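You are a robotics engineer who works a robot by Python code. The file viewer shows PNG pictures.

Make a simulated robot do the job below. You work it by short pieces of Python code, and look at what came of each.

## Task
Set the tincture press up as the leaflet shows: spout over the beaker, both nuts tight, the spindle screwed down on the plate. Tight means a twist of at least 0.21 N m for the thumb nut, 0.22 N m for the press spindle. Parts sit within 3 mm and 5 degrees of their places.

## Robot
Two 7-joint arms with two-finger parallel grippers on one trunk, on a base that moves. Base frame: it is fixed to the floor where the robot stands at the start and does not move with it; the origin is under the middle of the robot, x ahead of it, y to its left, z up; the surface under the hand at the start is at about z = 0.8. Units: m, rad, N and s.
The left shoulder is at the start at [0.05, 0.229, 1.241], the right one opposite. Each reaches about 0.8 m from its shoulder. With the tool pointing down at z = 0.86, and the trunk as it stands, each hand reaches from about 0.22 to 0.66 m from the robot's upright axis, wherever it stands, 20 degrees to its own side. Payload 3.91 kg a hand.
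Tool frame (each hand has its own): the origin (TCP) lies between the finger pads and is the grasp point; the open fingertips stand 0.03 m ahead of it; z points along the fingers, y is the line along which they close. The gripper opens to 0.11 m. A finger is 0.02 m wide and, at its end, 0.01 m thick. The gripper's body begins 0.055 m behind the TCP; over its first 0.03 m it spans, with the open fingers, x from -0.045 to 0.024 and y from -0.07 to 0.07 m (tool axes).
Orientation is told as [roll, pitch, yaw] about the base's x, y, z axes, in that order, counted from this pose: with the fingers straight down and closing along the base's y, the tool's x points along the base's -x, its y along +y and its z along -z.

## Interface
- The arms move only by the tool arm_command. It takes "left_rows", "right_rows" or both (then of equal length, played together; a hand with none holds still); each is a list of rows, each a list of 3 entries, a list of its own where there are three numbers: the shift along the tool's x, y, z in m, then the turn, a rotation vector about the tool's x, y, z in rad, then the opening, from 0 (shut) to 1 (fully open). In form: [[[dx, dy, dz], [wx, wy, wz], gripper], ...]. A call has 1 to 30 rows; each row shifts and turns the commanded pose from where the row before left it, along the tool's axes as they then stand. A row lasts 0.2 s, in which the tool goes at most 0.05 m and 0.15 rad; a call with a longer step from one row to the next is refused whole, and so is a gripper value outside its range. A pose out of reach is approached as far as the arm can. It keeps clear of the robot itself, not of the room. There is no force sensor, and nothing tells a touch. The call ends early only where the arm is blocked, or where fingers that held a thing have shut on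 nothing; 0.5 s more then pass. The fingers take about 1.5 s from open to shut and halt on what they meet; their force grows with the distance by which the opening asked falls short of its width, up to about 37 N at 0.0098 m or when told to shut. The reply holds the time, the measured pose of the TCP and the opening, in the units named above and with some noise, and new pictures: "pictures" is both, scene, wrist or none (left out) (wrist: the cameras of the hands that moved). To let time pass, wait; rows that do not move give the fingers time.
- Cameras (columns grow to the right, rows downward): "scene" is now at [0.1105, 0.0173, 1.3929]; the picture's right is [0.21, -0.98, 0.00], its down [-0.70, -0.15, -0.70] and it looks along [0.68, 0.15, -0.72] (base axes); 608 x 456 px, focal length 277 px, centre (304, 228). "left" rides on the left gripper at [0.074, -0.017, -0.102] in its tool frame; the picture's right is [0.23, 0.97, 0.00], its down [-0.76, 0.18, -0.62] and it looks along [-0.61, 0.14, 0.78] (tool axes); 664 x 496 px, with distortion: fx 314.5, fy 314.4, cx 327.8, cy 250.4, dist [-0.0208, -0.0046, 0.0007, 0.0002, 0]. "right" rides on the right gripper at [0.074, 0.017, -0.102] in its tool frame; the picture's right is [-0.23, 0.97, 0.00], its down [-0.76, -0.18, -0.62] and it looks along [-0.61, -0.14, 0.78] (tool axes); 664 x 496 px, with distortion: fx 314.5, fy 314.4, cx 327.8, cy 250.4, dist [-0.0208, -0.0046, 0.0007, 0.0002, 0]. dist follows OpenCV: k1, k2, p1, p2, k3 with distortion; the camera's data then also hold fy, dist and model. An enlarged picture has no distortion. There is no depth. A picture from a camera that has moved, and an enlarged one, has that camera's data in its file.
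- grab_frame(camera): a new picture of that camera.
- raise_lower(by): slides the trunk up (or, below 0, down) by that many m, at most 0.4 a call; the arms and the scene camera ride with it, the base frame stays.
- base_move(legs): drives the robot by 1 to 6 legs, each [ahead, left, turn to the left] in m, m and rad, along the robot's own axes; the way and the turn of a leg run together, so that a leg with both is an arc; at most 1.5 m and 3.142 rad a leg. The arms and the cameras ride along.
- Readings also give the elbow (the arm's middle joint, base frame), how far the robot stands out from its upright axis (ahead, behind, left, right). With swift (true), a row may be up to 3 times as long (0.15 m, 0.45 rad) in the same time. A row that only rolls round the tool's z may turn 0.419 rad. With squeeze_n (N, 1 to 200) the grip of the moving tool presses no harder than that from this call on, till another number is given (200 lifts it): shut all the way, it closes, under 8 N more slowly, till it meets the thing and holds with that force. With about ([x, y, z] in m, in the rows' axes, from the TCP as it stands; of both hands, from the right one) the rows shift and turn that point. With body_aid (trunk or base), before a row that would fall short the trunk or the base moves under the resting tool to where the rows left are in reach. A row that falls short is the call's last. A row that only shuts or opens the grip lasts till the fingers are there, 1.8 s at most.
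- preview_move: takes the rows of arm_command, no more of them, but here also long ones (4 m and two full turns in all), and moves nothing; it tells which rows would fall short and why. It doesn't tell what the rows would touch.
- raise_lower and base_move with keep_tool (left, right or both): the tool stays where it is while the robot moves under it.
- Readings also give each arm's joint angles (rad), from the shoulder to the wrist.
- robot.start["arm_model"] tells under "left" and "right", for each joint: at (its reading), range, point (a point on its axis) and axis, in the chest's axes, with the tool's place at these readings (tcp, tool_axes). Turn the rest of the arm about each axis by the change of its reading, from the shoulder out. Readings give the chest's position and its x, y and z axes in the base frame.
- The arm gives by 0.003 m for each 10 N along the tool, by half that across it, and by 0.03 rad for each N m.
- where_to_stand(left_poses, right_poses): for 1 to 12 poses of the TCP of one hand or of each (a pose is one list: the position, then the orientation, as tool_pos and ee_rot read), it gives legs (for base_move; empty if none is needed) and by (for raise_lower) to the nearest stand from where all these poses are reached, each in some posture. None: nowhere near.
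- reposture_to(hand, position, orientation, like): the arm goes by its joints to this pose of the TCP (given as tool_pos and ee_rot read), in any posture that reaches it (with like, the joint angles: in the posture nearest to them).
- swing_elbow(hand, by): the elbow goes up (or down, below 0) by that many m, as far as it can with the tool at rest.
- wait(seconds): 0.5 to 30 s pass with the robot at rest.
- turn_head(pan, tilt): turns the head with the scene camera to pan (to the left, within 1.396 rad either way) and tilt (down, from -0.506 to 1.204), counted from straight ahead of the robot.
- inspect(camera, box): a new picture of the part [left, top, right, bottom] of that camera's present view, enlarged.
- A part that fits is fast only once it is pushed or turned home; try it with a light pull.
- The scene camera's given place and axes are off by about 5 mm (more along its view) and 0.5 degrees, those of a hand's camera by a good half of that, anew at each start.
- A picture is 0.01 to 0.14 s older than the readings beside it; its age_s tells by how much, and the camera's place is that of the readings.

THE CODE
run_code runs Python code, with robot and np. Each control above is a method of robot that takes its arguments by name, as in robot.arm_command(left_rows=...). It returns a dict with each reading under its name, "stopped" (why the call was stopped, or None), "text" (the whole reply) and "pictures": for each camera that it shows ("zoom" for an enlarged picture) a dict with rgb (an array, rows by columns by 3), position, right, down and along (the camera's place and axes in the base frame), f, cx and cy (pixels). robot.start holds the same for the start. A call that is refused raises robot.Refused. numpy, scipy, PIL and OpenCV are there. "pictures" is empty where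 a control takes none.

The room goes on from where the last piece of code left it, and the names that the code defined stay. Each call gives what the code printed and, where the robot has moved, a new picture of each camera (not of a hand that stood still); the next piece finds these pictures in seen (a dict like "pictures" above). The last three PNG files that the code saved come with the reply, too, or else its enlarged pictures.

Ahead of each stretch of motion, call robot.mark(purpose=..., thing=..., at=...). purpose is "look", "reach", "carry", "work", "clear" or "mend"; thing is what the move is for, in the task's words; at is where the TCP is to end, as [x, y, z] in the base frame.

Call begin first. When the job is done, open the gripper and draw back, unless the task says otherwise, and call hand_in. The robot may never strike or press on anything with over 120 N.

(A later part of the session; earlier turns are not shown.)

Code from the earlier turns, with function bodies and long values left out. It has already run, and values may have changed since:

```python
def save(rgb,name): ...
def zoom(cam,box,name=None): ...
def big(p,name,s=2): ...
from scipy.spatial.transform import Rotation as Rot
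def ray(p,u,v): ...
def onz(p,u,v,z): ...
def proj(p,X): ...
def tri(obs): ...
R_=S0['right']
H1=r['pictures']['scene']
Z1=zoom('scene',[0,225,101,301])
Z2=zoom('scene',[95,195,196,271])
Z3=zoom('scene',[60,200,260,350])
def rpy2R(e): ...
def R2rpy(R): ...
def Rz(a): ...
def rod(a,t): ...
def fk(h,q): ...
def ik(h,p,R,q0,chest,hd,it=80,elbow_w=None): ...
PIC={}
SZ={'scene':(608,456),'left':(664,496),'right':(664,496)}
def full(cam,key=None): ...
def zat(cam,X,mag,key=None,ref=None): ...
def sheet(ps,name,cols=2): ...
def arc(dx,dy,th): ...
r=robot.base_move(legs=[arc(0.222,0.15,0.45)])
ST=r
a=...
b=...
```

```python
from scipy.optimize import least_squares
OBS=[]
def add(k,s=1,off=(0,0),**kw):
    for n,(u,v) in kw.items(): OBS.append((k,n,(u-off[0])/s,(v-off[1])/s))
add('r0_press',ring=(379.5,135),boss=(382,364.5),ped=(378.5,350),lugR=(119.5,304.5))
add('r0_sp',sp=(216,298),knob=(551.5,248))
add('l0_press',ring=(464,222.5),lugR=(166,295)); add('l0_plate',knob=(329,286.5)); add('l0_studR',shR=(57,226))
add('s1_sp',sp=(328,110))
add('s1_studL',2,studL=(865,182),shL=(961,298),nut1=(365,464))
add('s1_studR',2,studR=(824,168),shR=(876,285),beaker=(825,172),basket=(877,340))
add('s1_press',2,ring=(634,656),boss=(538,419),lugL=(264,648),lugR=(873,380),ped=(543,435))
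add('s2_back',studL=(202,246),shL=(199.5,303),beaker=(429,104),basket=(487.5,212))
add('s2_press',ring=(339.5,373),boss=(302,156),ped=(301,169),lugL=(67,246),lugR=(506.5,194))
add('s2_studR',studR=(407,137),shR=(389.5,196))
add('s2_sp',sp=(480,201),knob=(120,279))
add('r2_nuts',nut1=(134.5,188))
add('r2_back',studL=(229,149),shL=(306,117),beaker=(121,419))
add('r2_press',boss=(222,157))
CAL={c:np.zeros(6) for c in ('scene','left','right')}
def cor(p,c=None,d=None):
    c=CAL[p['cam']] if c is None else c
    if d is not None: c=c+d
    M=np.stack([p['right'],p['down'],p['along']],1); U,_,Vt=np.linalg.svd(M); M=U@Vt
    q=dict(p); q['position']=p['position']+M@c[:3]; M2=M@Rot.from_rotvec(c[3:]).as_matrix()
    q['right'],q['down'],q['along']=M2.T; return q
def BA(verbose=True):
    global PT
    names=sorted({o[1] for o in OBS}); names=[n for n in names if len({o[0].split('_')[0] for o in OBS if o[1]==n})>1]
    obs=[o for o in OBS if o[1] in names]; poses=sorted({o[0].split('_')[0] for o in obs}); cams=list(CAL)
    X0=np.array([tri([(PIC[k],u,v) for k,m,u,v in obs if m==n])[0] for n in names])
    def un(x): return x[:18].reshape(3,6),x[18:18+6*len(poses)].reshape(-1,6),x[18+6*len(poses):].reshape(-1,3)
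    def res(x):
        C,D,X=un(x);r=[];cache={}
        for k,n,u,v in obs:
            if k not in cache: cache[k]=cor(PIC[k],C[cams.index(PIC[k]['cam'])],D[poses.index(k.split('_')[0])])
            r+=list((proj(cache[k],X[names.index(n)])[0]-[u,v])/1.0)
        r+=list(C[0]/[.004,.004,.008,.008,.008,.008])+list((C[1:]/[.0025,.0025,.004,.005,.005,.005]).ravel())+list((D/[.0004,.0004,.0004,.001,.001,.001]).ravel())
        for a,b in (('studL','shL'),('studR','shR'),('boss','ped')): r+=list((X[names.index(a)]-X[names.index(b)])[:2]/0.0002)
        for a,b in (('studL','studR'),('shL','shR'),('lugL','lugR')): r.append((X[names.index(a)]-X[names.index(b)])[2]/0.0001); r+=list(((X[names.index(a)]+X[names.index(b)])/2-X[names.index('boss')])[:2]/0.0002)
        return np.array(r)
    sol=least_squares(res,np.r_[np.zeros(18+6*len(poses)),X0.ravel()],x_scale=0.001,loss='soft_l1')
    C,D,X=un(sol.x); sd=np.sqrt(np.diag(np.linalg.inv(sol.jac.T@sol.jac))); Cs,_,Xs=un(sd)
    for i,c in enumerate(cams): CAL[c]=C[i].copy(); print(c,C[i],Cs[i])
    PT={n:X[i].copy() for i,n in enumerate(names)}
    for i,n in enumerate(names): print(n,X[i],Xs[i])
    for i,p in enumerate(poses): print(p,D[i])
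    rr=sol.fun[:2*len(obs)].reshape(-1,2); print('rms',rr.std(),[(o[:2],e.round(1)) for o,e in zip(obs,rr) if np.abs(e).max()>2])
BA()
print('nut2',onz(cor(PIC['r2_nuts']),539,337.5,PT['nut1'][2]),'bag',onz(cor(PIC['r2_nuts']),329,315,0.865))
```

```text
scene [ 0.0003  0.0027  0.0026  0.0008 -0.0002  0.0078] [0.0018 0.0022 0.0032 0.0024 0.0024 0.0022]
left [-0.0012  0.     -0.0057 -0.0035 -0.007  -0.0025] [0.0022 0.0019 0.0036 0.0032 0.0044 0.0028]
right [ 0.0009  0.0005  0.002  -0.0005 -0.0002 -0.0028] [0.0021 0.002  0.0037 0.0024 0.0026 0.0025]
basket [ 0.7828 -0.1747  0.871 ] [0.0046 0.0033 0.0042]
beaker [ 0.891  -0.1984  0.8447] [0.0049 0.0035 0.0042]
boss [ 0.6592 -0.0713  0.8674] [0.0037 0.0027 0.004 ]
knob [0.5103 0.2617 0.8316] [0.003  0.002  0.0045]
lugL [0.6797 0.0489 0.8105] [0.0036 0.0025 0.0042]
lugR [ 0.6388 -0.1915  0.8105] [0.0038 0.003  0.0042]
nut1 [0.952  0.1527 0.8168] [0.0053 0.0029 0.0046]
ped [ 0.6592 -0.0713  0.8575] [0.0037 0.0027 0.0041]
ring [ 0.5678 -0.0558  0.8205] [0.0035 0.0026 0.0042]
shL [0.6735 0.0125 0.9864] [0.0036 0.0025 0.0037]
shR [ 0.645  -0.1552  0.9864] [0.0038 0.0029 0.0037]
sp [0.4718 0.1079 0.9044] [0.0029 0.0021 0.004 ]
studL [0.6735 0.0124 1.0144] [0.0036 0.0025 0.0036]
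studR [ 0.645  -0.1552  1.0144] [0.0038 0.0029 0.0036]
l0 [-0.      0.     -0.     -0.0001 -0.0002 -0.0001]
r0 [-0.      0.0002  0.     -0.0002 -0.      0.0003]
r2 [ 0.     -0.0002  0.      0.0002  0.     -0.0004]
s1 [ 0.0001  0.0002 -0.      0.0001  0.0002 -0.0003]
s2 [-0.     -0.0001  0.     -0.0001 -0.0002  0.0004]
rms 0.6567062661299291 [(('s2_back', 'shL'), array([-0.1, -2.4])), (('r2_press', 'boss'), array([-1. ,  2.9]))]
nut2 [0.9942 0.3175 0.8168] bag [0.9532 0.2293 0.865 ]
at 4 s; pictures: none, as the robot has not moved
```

```python
from scipy.interpolate import PchipInterpolator
def meas(h,r=None):
    r=r or ST; return np.array(r[h+'_tool_pos']),rpy2R(r[h+'_ee_rot'])
CMD={h:[*meas(h),1.0] for h in ('left','right')}
def YP(yaw,pitch=0,roll=0): return rpy2R(np.radians([roll,pitch,yaw]))
def plan(h,wps,v=0.04,w=0.13,start=None,ease=True):
    """wps: list of (pos,R or None,grip or None); smooth path through them"""
    p0,Ra,g0=start or CMD[h];P=[np.array(p0)];Rs=[Ra];G=[g0]
    for p,R,g in wps:
        P.append(np.array(p,float));Rs.append(Rs[-1] if R is None else R);G.append(G[-1] if g is None else g)
    E=np.unwrap(np.array([R2rpy(R) for R in Rs]),axis=0)
    d=[max(np.linalg.norm(P[i+1]-P[i])/v,np.linalg.norm(E[i+1]-E[i])/w,1e-3) for i in range(len(wps))]
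    s=np.r_[0,np.cumsum(d)];f=PchipInterpolator(s,np.c_[np.array(P),E,G])
    ss=np.linspace(0,s[-1],400);Y=f(ss)
    c=np.r_[0,np.cumsum(np.maximum(np.maximum(np.linalg.norm(np.diff(Y[:,:3],axis=0),axis=1)/v,np.linalg.norm(np.diff(Y[:,3:6],axis=0),axis=1)/w),1e-9))]
    n=max(1,int(np.ceil(c[-1]+(1.2 if ease and c[-1]>1 else 0))));wt=np.ones(n)
    if ease and n>=3: wt[0]=0.5;wt[-1]=0.35
    Y=f(np.interp(np.cumsum(wt)/wt.sum()*c[-1],c,ss))
    return [(y[:3],rpy2R(y[3:6]),float(np.clip(y[6],0,1))) for y in Y]
def torows(h,poses):
    p,R,_=CMD[h];rows=[]
    for q,Q,g in poses:
        rows.append([(R.T@(q-p)).tolist(),Rot.from_matrix(R.T@Q).as_rotvec().tolist(),float(g)]);p,R=q,Q
    return rows
def show(h):
    p,R=meas(h);print(h,'t',ST['t'],'pos',p,'rpy',np.degrees(ST[h+'_ee_rot']).round(2),'w',ST[h+'_gripper_width'],'| meas-cmd mm',((p-CMD[h][0])*1e3).round(1),'deg',np.degrees(Rot.from_matrix(R@CMD[h][1].T).as_rotvec()).round(2),'\n   q',ST[h+'_joint angles'],'elbow',ST[h+'_elbow'],'chest',ST['chest position'],'stopped',ST['stopped'])
def run(h,poses,quiet=False,**kw):
    global ST
    for i in range(0,len(poses),30):
        ch=poses[i:i+30];ST=robot.arm_command(**{h+'_rows':torows(h,ch)},**kw);CMD[h]=[ch[-1][0].copy(),ch[-1][1].copy(),ch[-1][2]]
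        if ST['stopped']: print('STOPPED',ST['text']);break
    if not quiet: show(h)
    return ST
def go(h,wps,v=0.04,w=0.13,**kw): return run(h,plan(h,wps,v,w),**kw)
def prev(h,wps,v=0.04,w=0.13):
    ps=plan(h,wps,v,w);print(len(ps),robot.preview_move(**{h+'_rows':torows(h,ps[:30])})['text'])
def grip(h,g,**kw): return run(h,[(CMD[h][0],CMD[h][1],g)],**kw)
W=[([0.80,-0.07,1.125],YP(18),0.85),([0.885,-0.19,1.0],YP(11),0.72),([0.891,-0.198,0.935],YP(10),0.7)]
prev('right',W+[([0.891,-0.198,0.845],YP(10),0.7)])
q=ST['right_joint angles']
for p,R,g in plan('right',W):
    q,e,P=ik('right',p,R,q,np.array(ST['chest position']),0.455);print(p,q.round(2),P[3],round(e,4))
c=cor(PIC['s2_back'])
for z in (0.825,0.83,0.835): print(onz(c,212,235,z),np.linalg.norm(onz(c,104,237,z)-onz(c,320,237,z)))
a_,b_=onz(c,118,293,0.815),onz(c,60,312,0.815);print(a_,b_,np.degrees(np.arctan2(*(b_-a_)[1::-1])))
```

```text
19 right hand would fall short: row 14, 15, 17, 18 (row 14: joint 7 at its end (1 is at the shoulder); short by 0.02 m and 0.0 rad; another posture of the arm reaches the last pose; with body_aid the robot looks for a place from which the rows are in reach)
[0.6443 0.1933 1.1586] [ 1.56  0.7  -1.2   1.96 -1.43  1.91 -1.85] [ 0.6725 -0.088   1.2464] 0.0
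[0.6623 0.1605 1.1578] [ 1.55  0.81 -1.18  1.98 -1.43  1.92 -1.93] [ 0.6644 -0.1214  1.2435] 0.0
[0.6806 0.1279 1.1562] [ 1.53  0.92 -1.17  1.98 -1.44  1.92 -2.02] [ 0.6532 -0.1524  1.241 ] 0.0
[0.699  0.0955 1.1537] [ 1.52  1.01 -1.16  1.97 -1.45  1.92 -2.12] [ 0.6398 -0.1801  1.239 ] 0.0
[0.7177 0.0632 1.1503] [ 1.5   1.1  -1.15  1.95 -1.47  1.91 -2.23] [ 0.6254 -0.2039  1.2377] 0.0
[0.7366 0.0313 1.1459] [ 1.48  1.18 -1.15  1.9  -1.49  1.9  -2.34] [ 0.6112 -0.2234  1.2369] 0.0
[ 0.7558 -0.0004  1.1406] [ 1.46  1.25 -1.15  1.85 -1.52  1.89 -2.45] [ 0.5984 -0.2387  1.2365] 0.0
[ 0.7753 -0.0317  1.1343] [ 1.45  1.29 -1.16  1.77 -1.54  1.87 -2.55] [ 0.5879 -0.2498  1.2363] 0.0
[ 0.7951 -0.0625  1.127 ] [ 1.43  1.33 -1.16  1.69 -1.57  1.84 -2.66] [ 0.5805 -0.257   1.2359] 0.0
[ 0.8149 -0.0922  1.1161] [ 1.41  1.35 -1.18  1.59 -1.6   1.81 -2.75] [ 0.5763 -0.2609  1.2349] 0.0
[ 0.8337 -0.1192  1.0984] [ 1.39  1.35 -1.19  1.48 -1.63  1.76 -2.84] [ 0.575  -0.262   1.2324] 0.0
[ 0.8513 -0.1438  1.0764] [ 1.35  1.34 -1.21  1.37 -1.65  1.7  -2.92] [ 0.5766 -0.2604  1.2287] 0.0
[ 0.867  -0.1656  1.0504] [ 1.33  1.32 -1.25  1.25 -1.65  1.63 -2.97] [ 0.5808 -0.2562  1.2242] 0.0063
[ 0.88   -0.1832  1.0202] [ 1.32  1.29 -1.33  1.14 -1.63  1.54 -2.97] [ 0.5869 -0.2499  1.22  ] 0.0246
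[ 0.8873 -0.1931  0.985 ] [ 1.29  1.26 -1.4   1.05 -1.6   1.45 -2.97] [ 0.593  -0.2426  1.2127] 0.0366
[ 0.8907 -0.1976  0.9481] [ 1.22  1.22 -1.42  0.97 -1.57  1.36 -2.97] [ 0.5988 -0.2343  1.2008] 0.046
[ 0.891 -0.198  0.935] [ 1.19  1.2  -1.41  0.94 -1.57  1.33 -2.97] [ 0.6005 -0.2313  1.1954] 0.0485
[ 0.85   -0.0593  0.825 ] 0.11168067413349196
[ 0.8454 -0.0575  0.83  ] 0.11069813315235458
[ 0.8409 -0.0558  0.835 ] 0.10971559217121715
[ 0.8346 -0.0037  0.815 ] [0.831  0.0277 0.815 ] 96.4879431305602
at 4 s; pictures: scene
```

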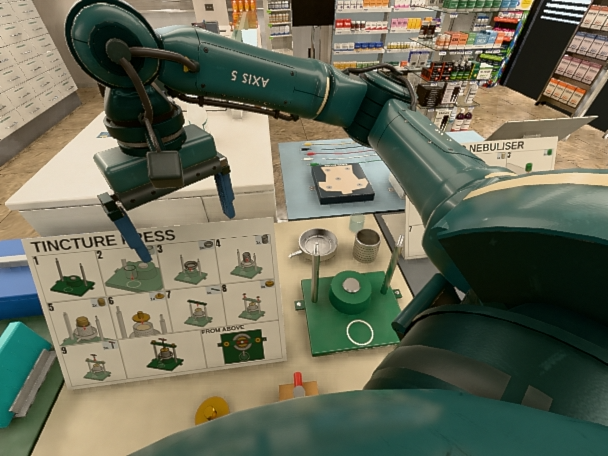

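```python
c=cor(PIC['s2_studR']);print('neb base',onz(c,422,284,0.803),onz(c,285,21,0.803))
W=[([0.80,-0.07,1.125],YP(-3),0.85),([0.885,-0.19,1.01],YP(-18),0.72),([0.891,-0.198,0.945],YP(-20),0.7)]
prev('right',W+[([0.891,-0.198,0.845],YP(-20),0.7)])
robot.mark(purpose="reach",thing="beaker",at=[0.891,-0.198,0.848])
go('right',W)
fr=full('right','r3');fs=full('scene','s3')
sheet([zat('right',PT['beaker']-[0,0,.02],3,'r3_beaker',fr),zat('scene',PT['beaker']+[0,0,.06],4,'s3_a',fs)],'a.png')
```

```text
neb base [ 0.7317 -0.2731  0.803 ] [ 0.9203 -0.3051  0.803 ]
19 every row is in reach
right t 7.7 pos [ 0.8907 -0.1975  0.9458] rpy [  0.29  -0.34 -19.88] w 0.077 | meas-cmd mm [-0.3  0.5  0.8] deg [ 0.15 -0.42  0.12] 
   q [1.292, 1.227, -1.545, 0.976, -1.513, 1.319, -2.599] elbow [0.6011, -0.2333, 1.2097] chest [0.2216, 0.1523, 1.2414] stopped None
at 8 s; pictures: scene, right, a.png
```

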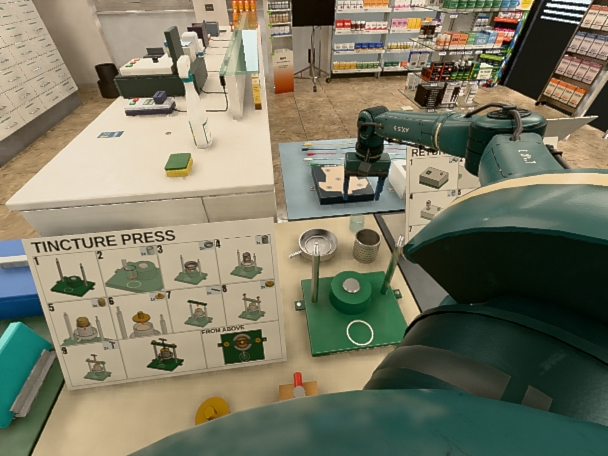

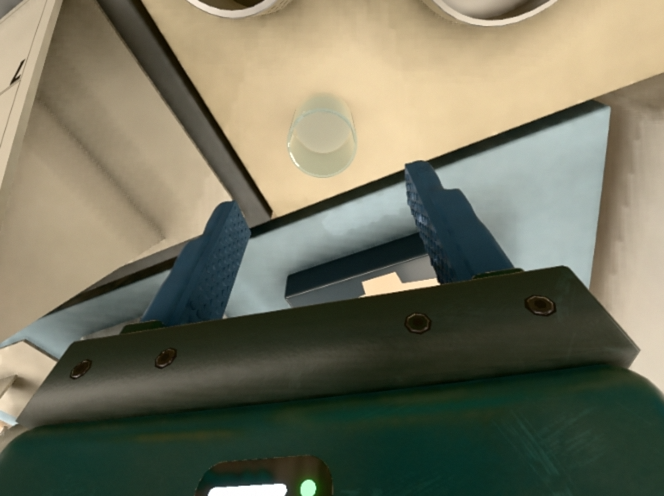

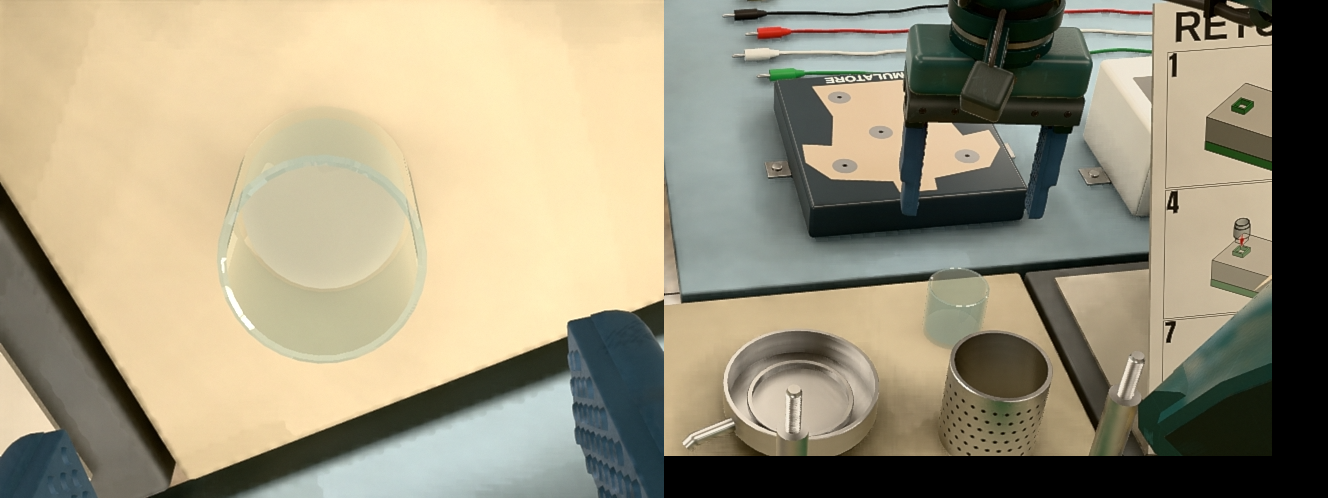

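```python
def circ_on(p,pts,z):
    X=np.array([onz(p,u,v,z) for u,v in pts]);A=np.c_[2*X[:,:2],np.ones(len(X))];s=np.linalg.lstsq(A,(X[:,:2]**2).sum(1),rcond=None)[0]
    r=np.sqrt(s[2]+s[0]**2+s[1]**2);return np.array([s[0],s[1],z]),r,(np.linalg.norm(X[:,:2]-s[:2],axis=1)-r).std()
c=cor(PIC['r3_beaker'])
o=circ_on(c,[(217,262),(427,258),(322,156),(323,363)],0.8447);print(o)
add('r3_beaker',beaker=tuple(proj(c,o[0])[0]))
BA()
```

```text
(array([ 0.8883, -0.1986,  0.8447]), np.float64(0.02306114084666722), np.float64(7.923255250361122e-05))
scene [-0.0002  0.0033  0.0014  0.0001 -0.0001  0.0081] [0.0015 0.0021 0.0023 0.0022 0.0016 0.0017]
left [-0.0008 -0.0001 -0.0069 -0.0029 -0.0063 -0.0018] [0.002  0.0019 0.003  0.0031 0.0038 0.0023]
right [ 0.0021 -0.0002  0.0003  0.0005 -0.0004 -0.0021] [0.0017 0.0018 0.0025 0.0021 0.0019 0.0021]
basket [ 0.7796 -0.1729  0.8727] [0.0022 0.002  0.0033]
beaker [ 0.8872 -0.1964  0.8467] [0.0017 0.0018 0.0032]
boss [ 0.6566 -0.0699  0.8691] [0.0016 0.0017 0.0031]
knob [0.5083 0.2622 0.8338] [0.0017 0.0015 0.0034]
lugL [0.6771 0.05   0.8122] [0.0017 0.0016 0.0033]
lugR [ 0.6362 -0.1897  0.8122] [0.0016 0.0019 0.0033]
nut1 [0.9481 0.1534 0.819 ] [0.0028 0.0019 0.0036]
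ped [ 0.6566 -0.0698  0.8592] [0.0016 0.0017 0.0032]
ring [ 0.5654 -0.0543  0.8225] [0.0016 0.0016 0.0032]
shL [0.6709 0.0137 0.9877] [0.0016 0.0017 0.003 ]
shR [ 0.6424 -0.1535  0.9877] [0.0016 0.0018 0.003 ]
sp [0.4699 0.1089 0.9062] [0.0015 0.0015 0.0031]
studL [0.6709 0.0136 1.0157] [0.0016 0.0017 0.0029]
studR [ 0.6424 -0.1534  1.0157] [0.0016 0.0018 0.0029]
l0 [-0.     -0.     -0.     -0.0001 -0.0002 -0.0001]
r0 [-0.      0.0002  0.     -0.0002  0.      0.0002]
r2 [ 0.     -0.0002 -0.      0.0003 -0.0001 -0.0003]
r3 [ 0.      0.      0.     -0.0001  0.      0.    ]
s1 [ 0.      0.0002 -0.0001  0.0001  0.0001 -0.0004]
s2 [-0.     -0.0001  0.0001 -0.0001 -0.0001  0.0005]
rms 0.6734086532941401 [(('s2_back', 'shL'), array([-0.1, -2.5])), (('r2_press', 'boss'), array([-0.9,  3.4]))]
at 8 s; pictures: none, as the robot has not moved
```

```python
robot.mark(purpose="reach",thing="beaker",at=[0.8875,-0.1975,0.843])
go('right',[([0.888,-0.1977,0.89],None,0.66),([0.8878,-0.1976,0.843],None,0.6)],v=0.03,pictures='none')
grip('right',0,squeeze_n=12)
fr=full('right','r4');fs=full('scene','s4')
sheet([zat('right',PT['beaker']-[0,0,.015],2,'r4_beaker',fr),zat('scene',PT['beaker']+[0,0,.02],6,'s4_a',fs)],'a.png')
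```

```text
right t 9.2 pos [ 0.8892 -0.196   0.841 ] rpy [  0.29   0.   -20.  ] w 0.0678 | meas-cmd mm [ 1.4  1.6 -2. ] deg [ 0.27 -0.1   0.  ] 
   q [1.066, 1.054, -1.539, 0.716, -1.41, 1.115, -2.719] elbow [0.6154, -0.1996, 1.16] chest [0.2216, 0.1524, 1.2414] stopped None
right t 11.0 pos [ 0.8888 -0.1978  0.8415] rpy [  0.17   0.   -19.88] w 0.0454 | meas-cmd mm [ 1.  -0.2 -1.5] deg [ 0.16 -0.06  0.12] 
   q [1.066, 1.056, -1.539, 0.717, -1.41, 1.115, -2.721] elbow [0.6154, -0.1996, 1.16] chest [0.2216, 0.1524, 1.2414] stopped None
at 11 s; pictures: scene, right, a.png
```

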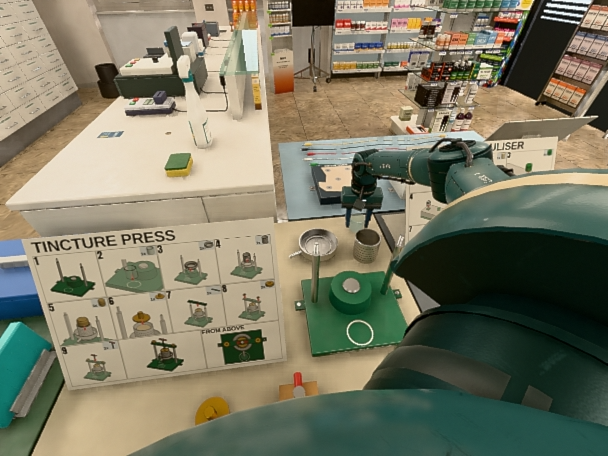

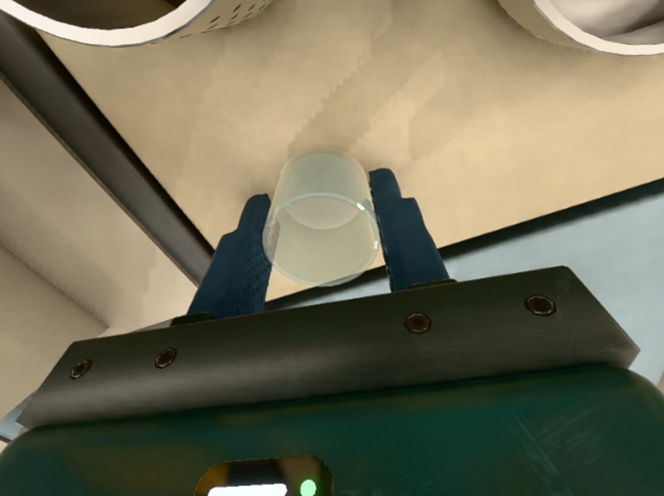

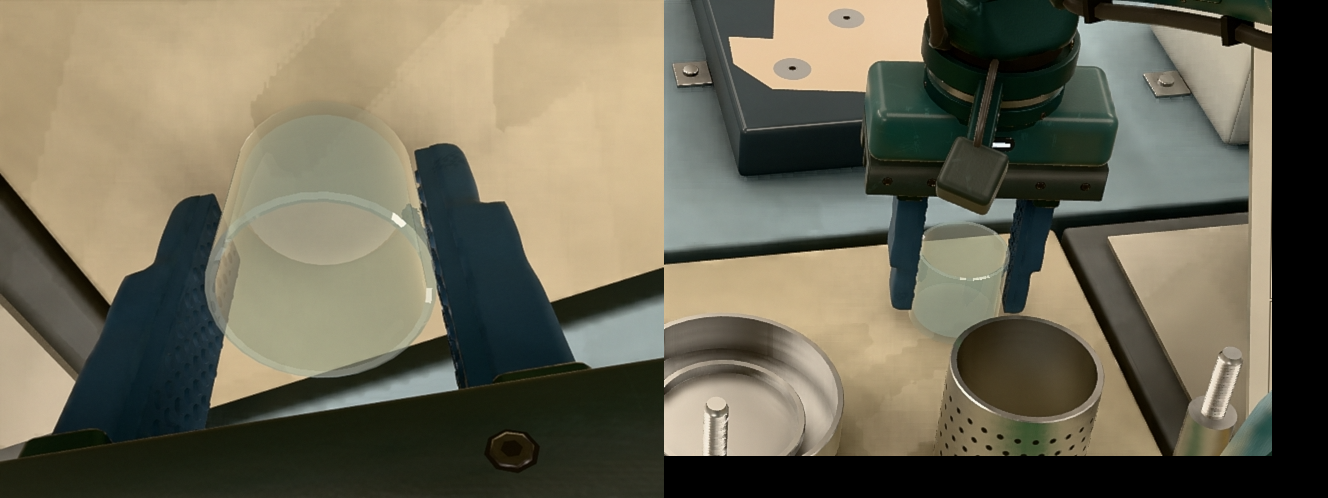

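```python
def fkw(h,r=None):
    r=r or ST;t,R,P,A=fk(h,r[h+'_joint angles']);C=np.array(r['chest axes']).T;return C@t+np.array(r['chest position']),C@R
def camM(p): return np.stack([p['right'],p['down'],p['along']],1)
p,R=meas('right');print('cam in tool',R.T@(fr['position']-p),'\n',R.T@camM(fr)); print('fk',fkw('right')[0]-p)
p0,R0_=meas('right',robot.start);print('start',R0_.T@(R_['position']-p0),'\n',R0_.T@camM(R_))
c=cor(PIC['r4_beaker'])
for z in (0.843,0.845,0.847): print(circ_on(c,[(205,287),(437,283),(321,191),(323,378)],z))
print('scene',onz(cor(PIC['s4_a']),967-664,251,0.8467))
LOG=[]
_run=run
def run(h,poses,quiet=False,**kw):
    r=_run(h,poses,quiet,**kw);LOG.append((h,CMD[h][0].copy(),CMD[h][1].copy(),{k:v for k,v in r.items() if k!='pictures'}))
    if not quiet: f=fkw(h);print('   fk-cmd mm',((f[0]-CMD[h][0])*1e3).round(1),'deg',np.degrees(Rot.from_matrix(f[1]@CMD[h][1].T).as_rotvec()).round(2))
    return r
robot.mark(purpose="carry",thing="beaker",at=[0.5655,-0.0545,0.863])
W=[([0.886,-0.196,0.91],None,None),([0.80,-0.135,1.0],YP(-24),None),([0.657,-0.072,1.015],YP(-30),None),([0.572,-0.056,0.985],YP(-34),None),([0.5655,-0.0545,0.905],YP(-35),None)]
prev('right',W)
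go('right',W)
fr=full('right','r5');fs=full('scene','s5')
sheet([zat('right',PT['ring']+[0,0,.03],2,'r5_ring',fr),zat('scene',PT['ring']+[0,0,.03],6,'s5_a',fs)],'a.png')
```

```text
cam in tool [ 0.0739  0.0177 -0.1025] 
 [[-0.2261 -0.7618 -0.6072]
 [ 0.9741 -0.178  -0.1395]
 [-0.0019 -0.623   0.7823]]
fk [-0.0008  0.0006 -0.0003]
start [ 0.0742  0.0181 -0.1031] 
 [[-0.2305 -0.7607 -0.6068]
 [ 0.9731 -0.1806 -0.1433]
 [-0.0006 -0.6236  0.7818]]
(array([ 0.89  , -0.1983,  0.843 ]), np.float64(0.023653867827967624), np.float64(9.187906394232255e-05))
(array([ 0.8888, -0.1975,  0.845 ]), np.float64(0.023184268070840886), np.float64(9.00549907536493e-05))
(array([ 0.8875, -0.1966,  0.847 ]), np.float64(0.02271466831369076), np.float64(8.82309175649457e-05))
scene [ 0.8863 -0.1984  0.8467]
15 right hand would fall short: row 12 (row 12: joint 4 at its end (1 is at the shoulder); short by 0.008 m and 0.0 rad; another posture of the arm reaches the last pose; with body_aid the robot looks for a place from which the rows are in reach)
right t 13.9 pos [ 0.5881 -0.0584  0.998 ] rpy [  0.11   0.   -32.72] w 0.0454 | meas-cmd mm [22.6 -3.9 93. ] deg [ 0.1  -0.06  2.28] 
   q [1.33, 1.777, -1.609, 2.512, -1.766, 1.372, -1.36] elbow [0.4688, -0.3267, 1.2518] chest [0.2218, 0.1523, 1.2408] stopped None
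   fk-cmd mm [20.9 -4.7 92.1] deg [-0.07  0.02  2.21]
at 14 s; pictures: scene, right, a.png
```

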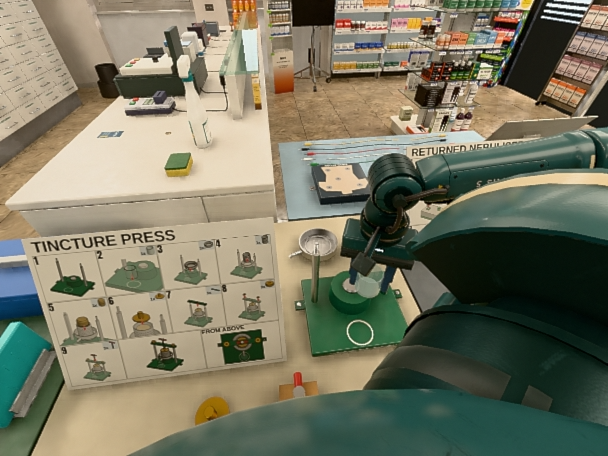

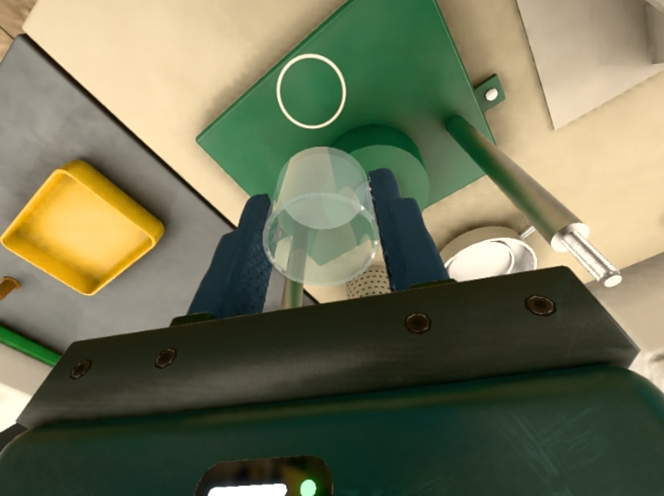

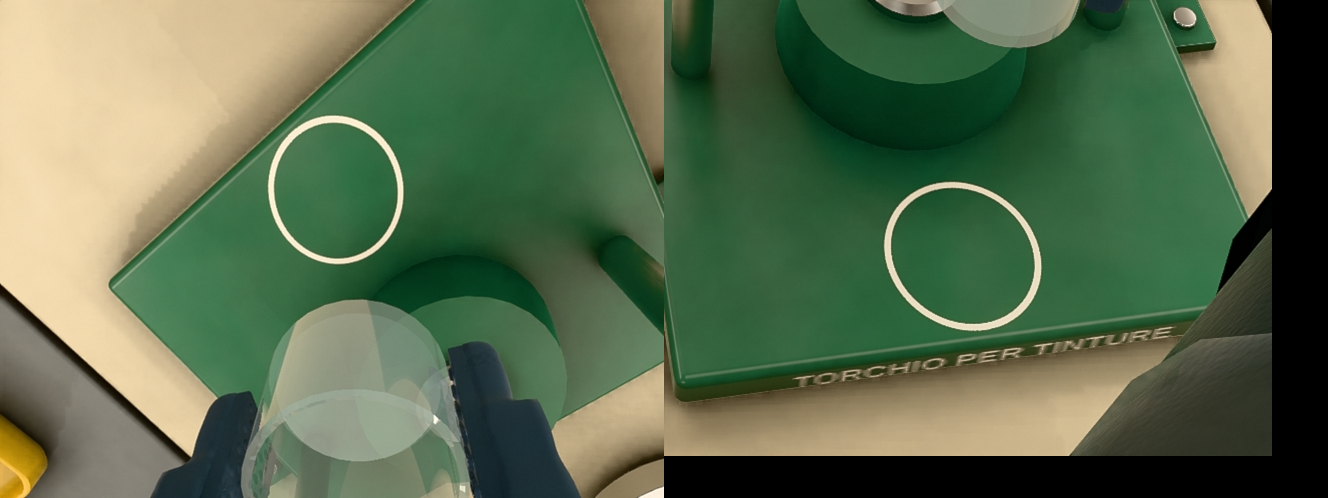

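```python
print(ST['text'])
def orth(M): U,_,Vt=np.linalg.svd(M);return U@Vt
CT={};
al=np.array([-0.074,-0.0174,0.0954]);al/=np.linalg.norm(al)
for h,sg in (('right',1),('left',-1)):
    a=al*[1,sg,1];r_=np.cross(a,[0,0,1.]);r_/=np.linalg.norm(r_);CT[h]=(np.array([0.074,0.0174*sg,-0.102]),np.stack([r_,np.cross(a,r_),a],1))
print(CT['right'])
def toolof(p):
    t,M=CT[p['cam']];R=orth(camM(p))@M.T;return p['position']-R@t,R
for k in ('r0_press','r2','r3','r4','r5','l0_press','l2'):
    p,R=toolof(PIC[k]);print(k,p,np.degrees(R2rpy(R)).round(2))
print([PIC[k]['position'] for k in ('s2','s3','s4','s5')])
sheet([zat('right',PT['ring'],5,'r5_ring2',fr),zat('right',(590,258),5,'r5_studL',fr),zat('right',PT['lugL'],6,'r5_lugL',fr),zat('right',(322,218),3,'r5_beaker',fr)],'a.png')
```

```text
t: 13.9
left_tool_pos: [0.4141, 0.5221, 1.2059]
left_ee_rot: [-0.001, 0.0, 0.456]
left_gripper_width: 0.1101
left_joint angles: [-0.269, 2.281, 0.595, 2.155, -0.876, 1.381, -2.314]
left_elbow: [0.1302, 0.6175, 1.4392]
right_tool_pos: [0.5881, -0.0584, 0.998]
right_ee_rot: [0.002, 0.0, -0.571]
right_gripper_width: 0.0454
right_joint angles: [1.33, 1.777, -1.609, 2.512, -1.766, 1.372, -1.36]
right_elbow: [0.4688, -0.3267, 1.2518]
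right hand out of reach, approached as far as the arm can: row 12 (row 12: joint 4 at its end (1 is at the shoulder); short by 0.011 m and 0.0 rad)
right joints allow a turn about the tool's z of: [4.363, -1.571]
trunk travel left (down, up): [-0.461, 0.042]
robot x, y, heading: [0.2237, 0.1501, 0.458]
stands out: [0.383, 0.295, 0.53, 0.599]
chest position: [0.2218, 0.1523, 1.2408]
chest axes: [[0.898, 0.44, -0.0002], [-0.44, 0.898, 0.0001], [0.0002, 0.0, 1.0]]
head pan, tilt: [-0.749, 0.75]
(array([ 0.074 ,  0.0174, -0.102 ]), array([[-0.2289, -0.7613, -0.6066],
       [ 0.9735, -0.179 , -0.1426],
       [ 0.    , -0.6232,  0.7821]]))
r0_press [ 0.3955 -0.1289  1.1592] [ 0.03  0.02 -0.04]
r2 [0.6355 0.2107 1.1587] [-0.02  0.03 26.09]
r3 [ 0.8893 -0.1964  0.9479] [  0.32  -0.17 -19.81]
r4 [ 0.8892 -0.1972  0.842 ] [  0.28  -0.01 -19.72]
r5 [ 0.5875 -0.0583  0.9995] [ -0.05  -0.03 -32.72]
l0_press [0.3352 0.2478 1.2068] [-0.01 -0.05 -0.03]
l2 [0.4145 0.5229 1.2062] [ 0.02  0.07 26.01]
[array([0.3311, 0.1405, 1.3971]), array([0.331 , 0.1403, 1.3977]), array([0.331 , 0.1403, 1.3977]), array([0.3313, 0.1403, 1.3971])]
at 14 s; pictures: a.png
```

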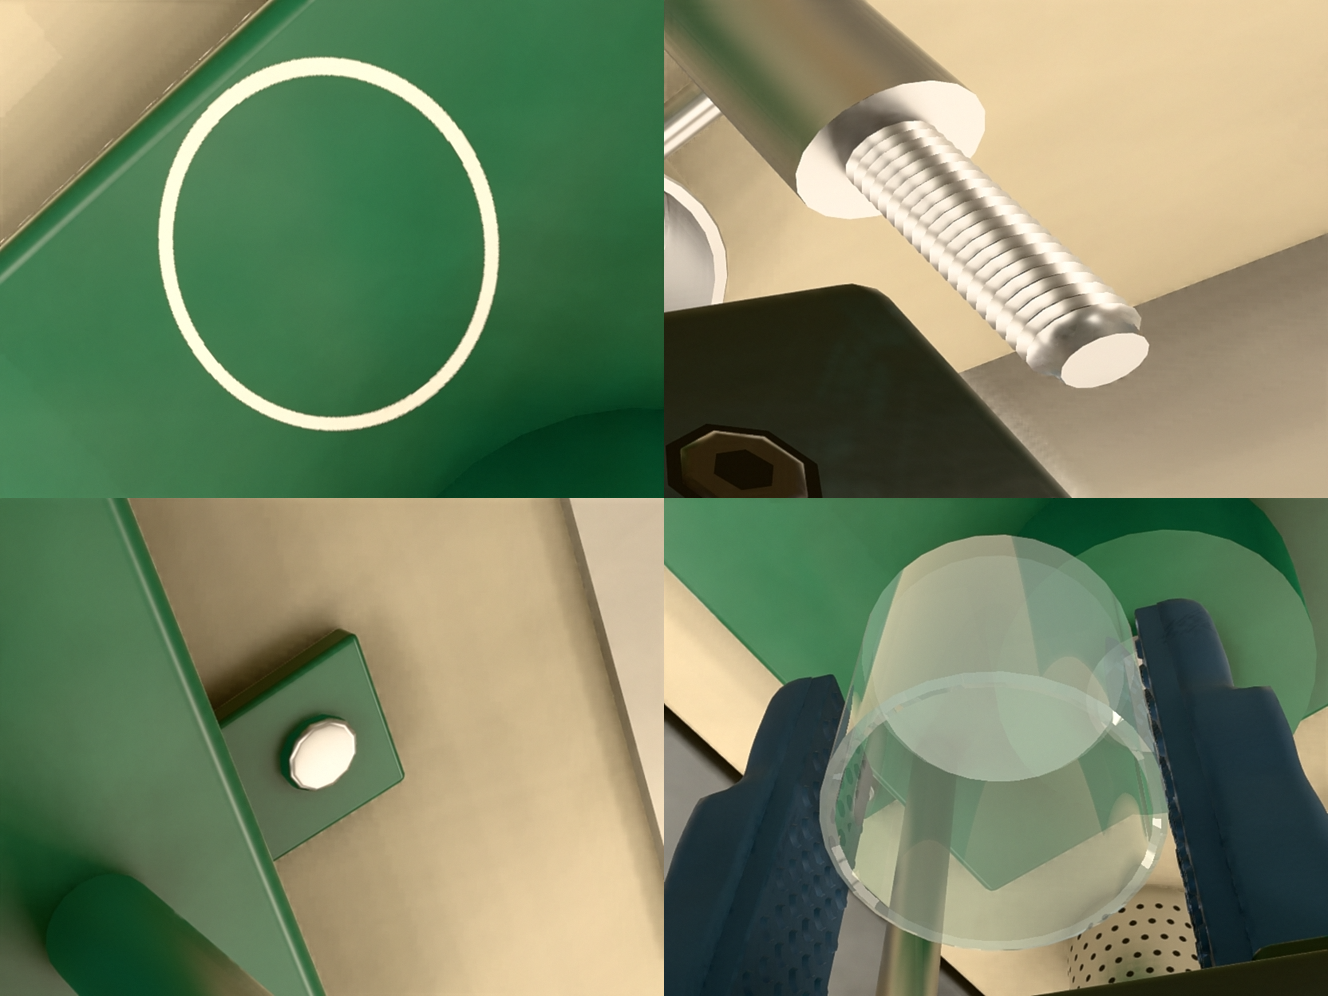

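```python
RAD=dict(ring=0.03,boss=0.0175,ped=0.05,shL=0.009,shR=0.009,studL=0.003,studR=0.003,basket=0.035,sp=0.01,knob=0.007)
_proj=proj
def projc(p,X,r):
    M=camM(p).T;K=np.array([[p['f'],0,p['cx']],[0,p['f'],p['cy']],[0,0,1.]]);H=K@np.c_[M[:,0],M[:,1],M@(X-p['position'])]
    C=H@np.diag([r*r,r*r,-1])@H.T;return C[:2,2]/C[2,2]
EXTRA=[]
def BA(verbose=True):
    global PT,DP
    names=sorted({o[1] for o in OBS}); names=[n for n in names if len({o[0].split('_')[0] for o in OBS if o[1]==n})>1]
    obs=[o for o in OBS if o[1] in names]; poses=sorted({o[0].split('_')[0] for o in obs}); cams=list(CAL)
    X0=np.array([tri([(PIC[k],u,v) for k,m,u,v in obs if m==n])[0] for n in names])
    def un(x): return x[:18].reshape(3,6),x[18:18+6*len(poses)].reshape(-1,6),x[18+6*len(poses):].reshape(-1,3)
    def res(x):
        C,D,X=un(x);r=[];cache={}
        for k,n,u,v in obs:
            if k not in cache: cache[k]=cor(PIC[k],C[cams.index(PIC[k]['cam'])],D[poses.index(k.split('_')[0])])
            r+=list((projc(cache[k],X[names.index(n)],RAD.get(n,0))-[u,v])/1.0)
        r+=list(C[0]/[.004,.004,.008,.008,.008,.008])+list((C[1:]/[.002,.002,.004,.005,.005,.005]).ravel())+list((D/[.0006,.0006,.0006,.0012,.0012,.0012]).ravel())
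        for a,b in (('studL','shL'),('studR','shR'),('boss','ped')): r+=list((X[names.index(a)]-X[names.index(b)])[:2]/0.0001)
        for a,b in (('studL','studR'),('shL','shR'),('lugL','lugR')): r.append((X[names.index(a)]-X[names.index(b)])[2]/0.0001); r+=list(((X[names.index(a)]+X[names.index(b)])/2-X[names.index('boss')])[:2]/0.0001)
        for f in EXTRA: r+=list(np.ravel(f(dict(zip(cams,C)),dict(zip(names,X)))))
        return np.array(r)
    sol=least_squares(res,np.r_[np.zeros(18+6*len(poses)),X0.ravel()],x_scale=0.001,loss='soft_l1',f_scale=1.5,max_nfev=15)
    C,D,X=un(sol.x); sd=np.sqrt(np.diag(np.linalg.inv(sol.jac.T@sol.jac))); Cs,_,Xs=un(sd)
    for i,c in enumerate(cams): CAL[c]=C[i].copy(); print(c,C[i],Cs[i])
    PT={n:X[i].copy() for i,n in enumerate(names)};DP=dict(zip(poses,D))
    for i,n in enumerate(names): print(n,X[i],Xs[i])
    if verbose:
        for i,p in enumerate(poses): print(p,D[i])
    rr=sol.fun[:2*len(obs)].reshape(-1,2); print('rms',rr.std(),[(o[:2],e.round(1)) for o,e in zip(obs,rr) if np.abs(e).max()>2])
add('r5_ring2',ring=(328.5,244));add('r5_studL',studL=(441,360),shL=(226.5,149.5));add('r5_lugL',lugL=(323,255))
BA()
c=cor(PIC['r5_beaker']);tp,tR=toolof(PIC['r5_beaker'])
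for dz in (0.002,0.004,0.006):
    o=circ_on(c,[(156,315),(504,308),(328,173),(334,452)],tp[2]+dz);print(tR.T@(o[0]-tp),o[1:])
ps=plan('right',W,start=LOG[-2][1:3]+(0,) if len(LOG)>1 else (np.array([0.8878,-0.1976,0.843]),YP(-20),0));print([(p,np.degrees(R2rpy(R))[2]) for p,R,g in ps[10:13]])
CMD['right']=[*meas('right'),0]
prev('right',[([0.583,-0.058,0.95],YP(-34),None),([0.5655,-0.0545,0.89],YP(-35),None),([0.5655,-0.0545,0.86],YP(-35),None)])
```

```text
scene [-0.      0.0007  0.0003 -0.0004 -0.      0.0012] [0.0015 0.0021 0.0023 0.0025 0.002  0.0022]
left [-0.0014  0.0005 -0.0016 -0.0001 -0.0014 -0.0005] [0.0021 0.0017 0.0033 0.0036 0.0038 0.0031]
right [ 0.0008 -0.0002  0.0001 -0.     -0.0001 -0.0005] [0.0013 0.0015 0.0023 0.0024 0.0022 0.0022]
basket [ 0.7817 -0.1741  0.8738] [0.0025 0.0018 0.0034]
beaker [ 0.8856 -0.1962  0.8494] [0.0016 0.0016 0.0031]
boss [ 0.6587 -0.0714  0.8694] [0.0015 0.0014 0.0029]
knob [0.5101 0.2643 0.8295] [0.0021 0.0026 0.0048]
lugL [0.6772 0.05   0.8115] [0.0018 0.0014 0.0034]
lugR [ 0.6442 -0.1933  0.8017] [0.0024 0.0016 0.0039]
nut1 [0.947  0.1529 0.8194] [0.0034 0.0016 0.0038]
ped [ 0.6584 -0.0714  0.8615] [0.0016 0.0014 0.003 ]
ring [ 0.5681 -0.0552  0.8171] [0.0016 0.0013 0.0035]
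shL [0.6707 0.0131 0.9881] [0.0015 0.0013 0.0027]
shR [ 0.6494 -0.1557  0.9812] [0.0024 0.0015 0.0031]
sp [0.4696 0.1073 0.9068] [0.0014 0.0012 0.0028]
studL [0.6706 0.0131 1.0164] [0.0015 0.0013 0.0027]
studR [ 0.6468 -0.1557  1.0163] [0.0019 0.0015 0.0027]
l0 [-0.0011  0.0004 -0.0014 -0.0001 -0.0013 -0.0005]
r0 [-0.0002  0.0001  0.0002 -0.0001 -0.0002 -0.0002]
r2 [ 0.0001 -0.0002 -0.0001  0.0001 -0.0001 -0.0002]
r3 [ 0.0004 -0.0002 -0.0001  0.      0.0001  0.    ]
r5 [ 0.0003  0.0001  0.0001 -0.0001  0.0001 -0.0001]
s1 [ 0.0004 -0.0006  0.0002  0.0006  0.0003  0.0005]
s2 [-0.0004  0.0012  0.     -0.001  -0.0003  0.0006]
rms 3.0654417177895943 [(('r0_press', 'ring'), array([-0.2, -2.6])), (('r0_press', 'boss'), array([-0.1,  2.8])), (('l0_press', 'ring'), array([-4.5, -3.1])), (('l0_press', 'lugR'), array([0.4, 2.8])), (('l0_plate', 'knob'), array([ 4.3, -0.9])), (('l0_studR', 'shR'), array([-1.9,  5.1])), (('s1_studL', 'nut1'), array([-0.1, -2.6])), (('s1_studR', 'studR'), array([-0. , -4.7])), (('s1_studR', 'shR'), array([3.3, 6.1])), (('s1_press', 'ring'), array([0.3, 3.1])), (('s1_press', 'lugR'), array([1.4, 2.1])), (('s2_back', 'beaker'), array([2.2, 0.6])), (('s2_press', 'ring'), array([-4. ,  3.9])), (('s2_press', 'lugR'), array([-8.4,  0.8])), (('s2_studR', 'studR'), array([ 0.3, -6.2])), (('s2_studR', 'shR'), array([-10.8,   3.1])), (('s2_sp', 'knob'), array([-6. , -4.5])), (('r2_nuts', 'nut1'), array([ 2.2, -2.2])), (('r2_back', 'beaker'), array([-3.1,  1.3])), (('r2_press', 'boss'), array([-2.7,  8.1])), (('r5_ring2', 'ring'), array([6.6, 1.1])), (('r5_studL', 'studL'), array([-8.7,  0.9])), (('r5_studL', 'shL'), array([-8.4, -1.4])), (('r5_lugL', 'lugL'), array([-4.3, -1.6]))]
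[ 0.0001 -0.0018 -0.002 ] (np.float64(0.02330180586925119), np.float64(3.4201461879410735e-05))
[ 0.0016 -0.0014 -0.004 ] (np.float64(0.022834540061196933), np.float64(3.3515627750875316e-05))
[ 0.003 -0.001 -0.006] (np.float64(0.022367274253151898), np.float64(3.2829793622355564e-05))
[(array([ 0.6154, -0.0634,  1.0086]), np.float64(-31.81660730705875)), (array([ 0.5797, -0.0573,  0.9938]), np.float64(-33.49061642973025)), (array([ 0.5677, -0.055 ,  0.958 ]), np.float64(-34.622656747372886))]
5 every row is in reach
at 14 s; pictures: scene
```

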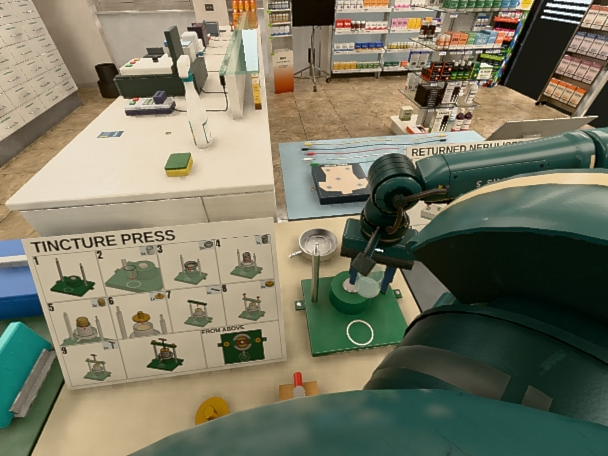

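```python
_ls=least_squares
class Sol: pass
def least_squares(f,x0,x_scale=0.001,loss=None,f_scale=1.5,max_nfev=8):
    x=np.array(x0,float);w=None
    for it in range(8):
        r=f(x)
        if it in (0,1,3): J=np.stack([(f(x+1e-6*np.eye(len(x))[i])-r)/1e-6 for i in range(len(x))],1)
        w=np.ones(len(r)) if (it<2 or not loss) else (1+(r/f_scale)**2)**-0.25
        x=x-np.linalg.lstsq(J*w[:,None],r*w,rcond=None)[0]
    s_=Sol();s_.x=x;s_.fun=f(x);s_.jac=J*w[:,None];return s_
BA()
print(robot.preview_move(right_rows=[[[0,0,0],[0,0,0],0]])['text'])
def go(h,wps,v=0.04,w=0.13,hold=0,force=False,**kw):
    ps=plan(h,wps,v,w);ps=ps+[ps[-1]]*hold
    t=robot.preview_move(**{h+'_rows':torows(h,ps[:30])})['text']
    if 'every row is in reach' not in t and not force: raise RuntimeError(t)
    r=run(h,ps,**kw)
    if 'out of reach' in r['text']: print(r['text'])
    return r
go('right',[([0.583,-0.058,0.95],YP(-34),None),([0.567,-0.0545,0.89],YP(-35),None)],v=0.03)
fr=full('right','r6');fs=full('scene','s6');print(toolof(fr)[0])
sheet([zat('right',PT['ring']+[0,0,.03],2.5,'r6_ring',fr),zat('scene',PT['ring']+[0,0,.02],6,'s6_a',fs)],'a.png')
```

```text
scene [-0.      0.003   0.0016 -0.0007  0.      0.0081] [0.0012 0.0017 0.0018 0.0019 0.0016 0.0016]
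left [-0.001   0.     -0.0069 -0.0022 -0.0059 -0.0018] [0.0016 0.0015 0.0022 0.0026 0.0029 0.0021]
right [ 0.0018 -0.0002  0.0014  0.0017 -0.0006 -0.0024] [0.0011 0.0014 0.0019 0.0015 0.0016 0.0018]
basket [ 0.7815 -0.1741  0.8714] [0.0019 0.0014 0.0027]
beaker [ 0.8872 -0.1967  0.8462] [0.0014 0.0013 0.0026]
boss [ 0.657  -0.0702  0.8686] [0.0011 0.0011 0.0024]
knob [0.5085 0.2622 0.8329] [0.0013 0.0012 0.0029]
lugL [0.6774 0.05   0.8113] [0.0011 0.001  0.0026]
lugR [ 0.6365 -0.1903  0.8113] [0.0012 0.0012 0.0026]
nut1 [0.9467 0.1529 0.8196] [0.0024 0.0013 0.003 ]
ped [ 0.657  -0.0702  0.8615] [0.0011 0.0011 0.0025]
ring [ 0.567  -0.055   0.8211] [0.0011 0.001  0.0025]
shL [0.6713 0.0134 0.9873] [0.0011 0.001  0.0023]
shR [ 0.6427 -0.1538  0.9873] [0.0012 0.0011 0.0023]
sp [0.4702 0.1087 0.9056] [0.0011 0.0009 0.0025]
studL [0.6712 0.0134 1.0152] [0.0012 0.001  0.0023]
studR [ 0.6427 -0.1538  1.0152] [0.0012 0.0011 0.0023]
l0 [-0.0001  0.     -0.0001 -0.0001 -0.0003 -0.0001]
r0 [ 0.0001  0.0004 -0.0002 -0.0003  0.0004  0.0001]
r2 [-0.0001 -0.0004 -0.      0.0003 -0.0002 -0.0007]
r3 [ 0.0002 -0.      0.      0.      0.0001  0.    ]
r5 [-0.0001 -0.0001  0.0003  0.0001 -0.0003  0.0004]
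s1 [ 0.0001  0.0003 -0.0001  0.0003  0.     -0.0005]
s2 [-0.0001 -0.0002  0.0001 -0.0003 -0.      0.0006]
rms 0.5686374650467588 [(('s2_back', 'shL'), array([-0.1, -2.4])), (('r2_press', 'boss'), array([-1.,  2.]))]
every row is in reach
right t 15.3 pos [ 0.5692 -0.0571  0.89  ] rpy [ -0.23   0.17 -35.12] w 0.0454 | meas-cmd mm [ 2.2 -2.6  0. ] deg [-0.09  0.27 -0.12] 
   q [1.084, 1.6, -1.84, 2.396, -2.164, 1.079, -1.122] elbow [0.514, -0.3066, 1.2331] chest [0.2215, 0.1523, 1.2408] stopped None
   fk-cmd mm [ 1.  -1.  -1.1] deg [-0.17  0.22 -0.33]
[ 0.569  -0.0544  0.8904]
at 15 s; pictures: scene, right, a.png
```

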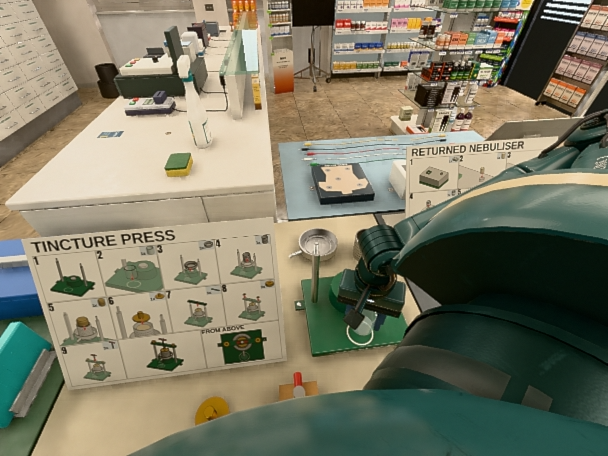

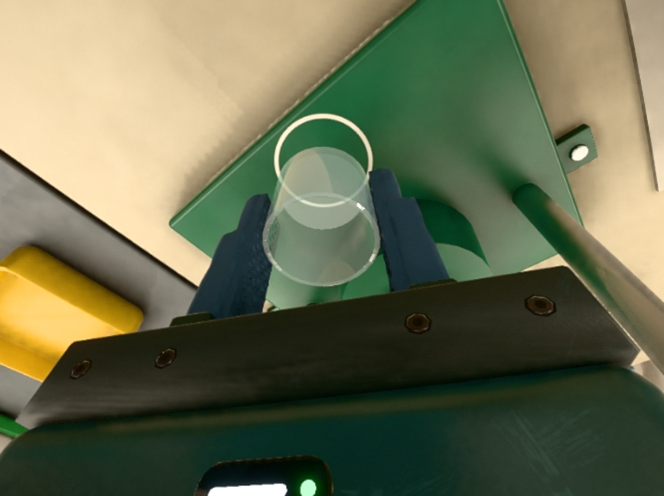

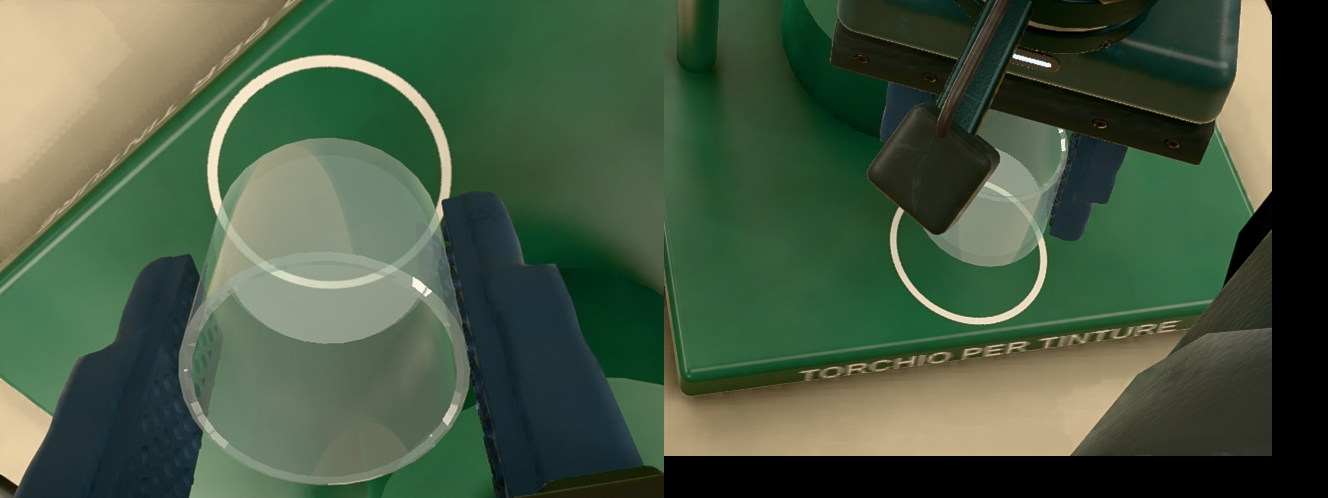

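```python
zat('right',PT['lugL'],6,'r6_lugL',fr);sheet([PIC['r6_lugL']],'a.png',1)
add('r6_ring',ring=(329.5,172));BA(False)
c=cor(PIC['r5_ring2']);print('ring r',circ_on(c,[(158.5,238),(499,250),(322,57),(335,431.5)],PT['ring'][2]))
c=cor(PIC['r6_ring']);tp,tR=toolof(PIC['r6_ring'])
rg=circ_on(c,[(207.5,171),(451.5,173),(329,54.5),(330,289.5)],PT['ring'][2]);print(rg,rg[0]-tp)
for dz in (0.002,0.003,0.004):
    o=circ_on(c,[(179,368),(470,366),(324,252),(327,486)],tp[2]+dz);print(o[0]-tp,tR.T@(o[0]-tp),o[1:])
def cpts(X,r,n=90): a=np.linspace(0,2*np.pi,n,endpoint=False);return np.array(X)+r*np.c_[np.cos(a),np.sin(a),0*a]
o=circ_on(c,[(179,368),(470,366),(324,252),(327,486)],tp[2]+0.003)
for hh in (0.042,0.044,0.046,0.048): print(hh,proj(c,cpts(o[0]-[0,0,hh],o[1]))[:,1].min())
```

```text
scene [-0.0003  0.0031  0.002  -0.0007  0.0001  0.0082] [0.0012 0.0017 0.0018 0.0019 0.0016 0.0016]
left [-0.0007  0.     -0.0065 -0.0023 -0.0058 -0.0017] [0.0015 0.0015 0.0022 0.0026 0.0029 0.0021]
right [ 0.002   0.0001  0.002   0.0018 -0.0007 -0.0025] [0.001  0.0014 0.0019 0.0015 0.0016 0.0017]
basket [ 0.7822 -0.174   0.8707] [0.0019 0.0013 0.0027]
beaker [ 0.888  -0.1967  0.8454] [0.0013 0.0012 0.0025]
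boss [ 0.6576 -0.0701  0.8679] [0.001  0.001  0.0024]
knob [0.509  0.2626 0.8321] [0.0012 0.0011 0.0028]
lugL [0.678  0.0502 0.8106] [0.001  0.0009 0.0025]
lugR [ 0.6371 -0.1903  0.8106] [0.0011 0.0012 0.0025]
nut1 [0.9476 0.1532 0.8187] [0.0023 0.0013 0.0029]
ped [ 0.6576 -0.0701  0.8608] [0.001  0.001  0.0025]
ring [ 0.5675 -0.0549  0.8203] [0.001  0.0009 0.0024]
shL [0.6719 0.0135 0.9867] [0.001  0.001  0.0022]
shR [ 0.6432 -0.1538  0.9867] [0.0011 0.0011 0.0022]
sp [0.4707 0.109  0.9049] [0.001  0.0009 0.0024]
studL [0.6719 0.0136 1.0146] [0.001  0.001  0.0022]
studR [ 0.6432 -0.1537  1.0146] [0.0011 0.0011 0.0022]
rms 0.5663491842978567 [(('s2_back', 'shL'), array([-0.1, -2.4])), (('r2_press', 'boss'), array([-1. ,  2.1]))]
ring r (array([ 0.5675, -0.0551,  0.8203]), np.float64(0.028125678344648616), np.float64(3.25711038314939e-05))
(array([ 0.5671, -0.0538,  0.8203]), np.float64(0.027964573354689916), np.float64(7.644695654793051e-05)) [-0.0019  0.0005 -0.0701]
[ 0.0001 -0.001   0.002 ] [-0.0006 -0.0007 -0.002 ] (np.float64(0.023060579221023687), np.float64(5.055945633113849e-05))
[-0.0004 -0.0004  0.003 ] [ 0.0001 -0.0005 -0.003 ] (np.float64(0.022826594414318915), np.float64(5.004645340511902e-05))
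[-0.0009  0.0002  0.004 ] [ 0.0008 -0.0003 -0.004 ] (np.float64(0.022592609607607297), np.float64(4.9533450479064236e-05))
0.042 142.18847037686535
0.044 138.20722125428523
0.046 134.3122774444916
0.048 130.5008626564636
at 15 s; pictures: a.png
```

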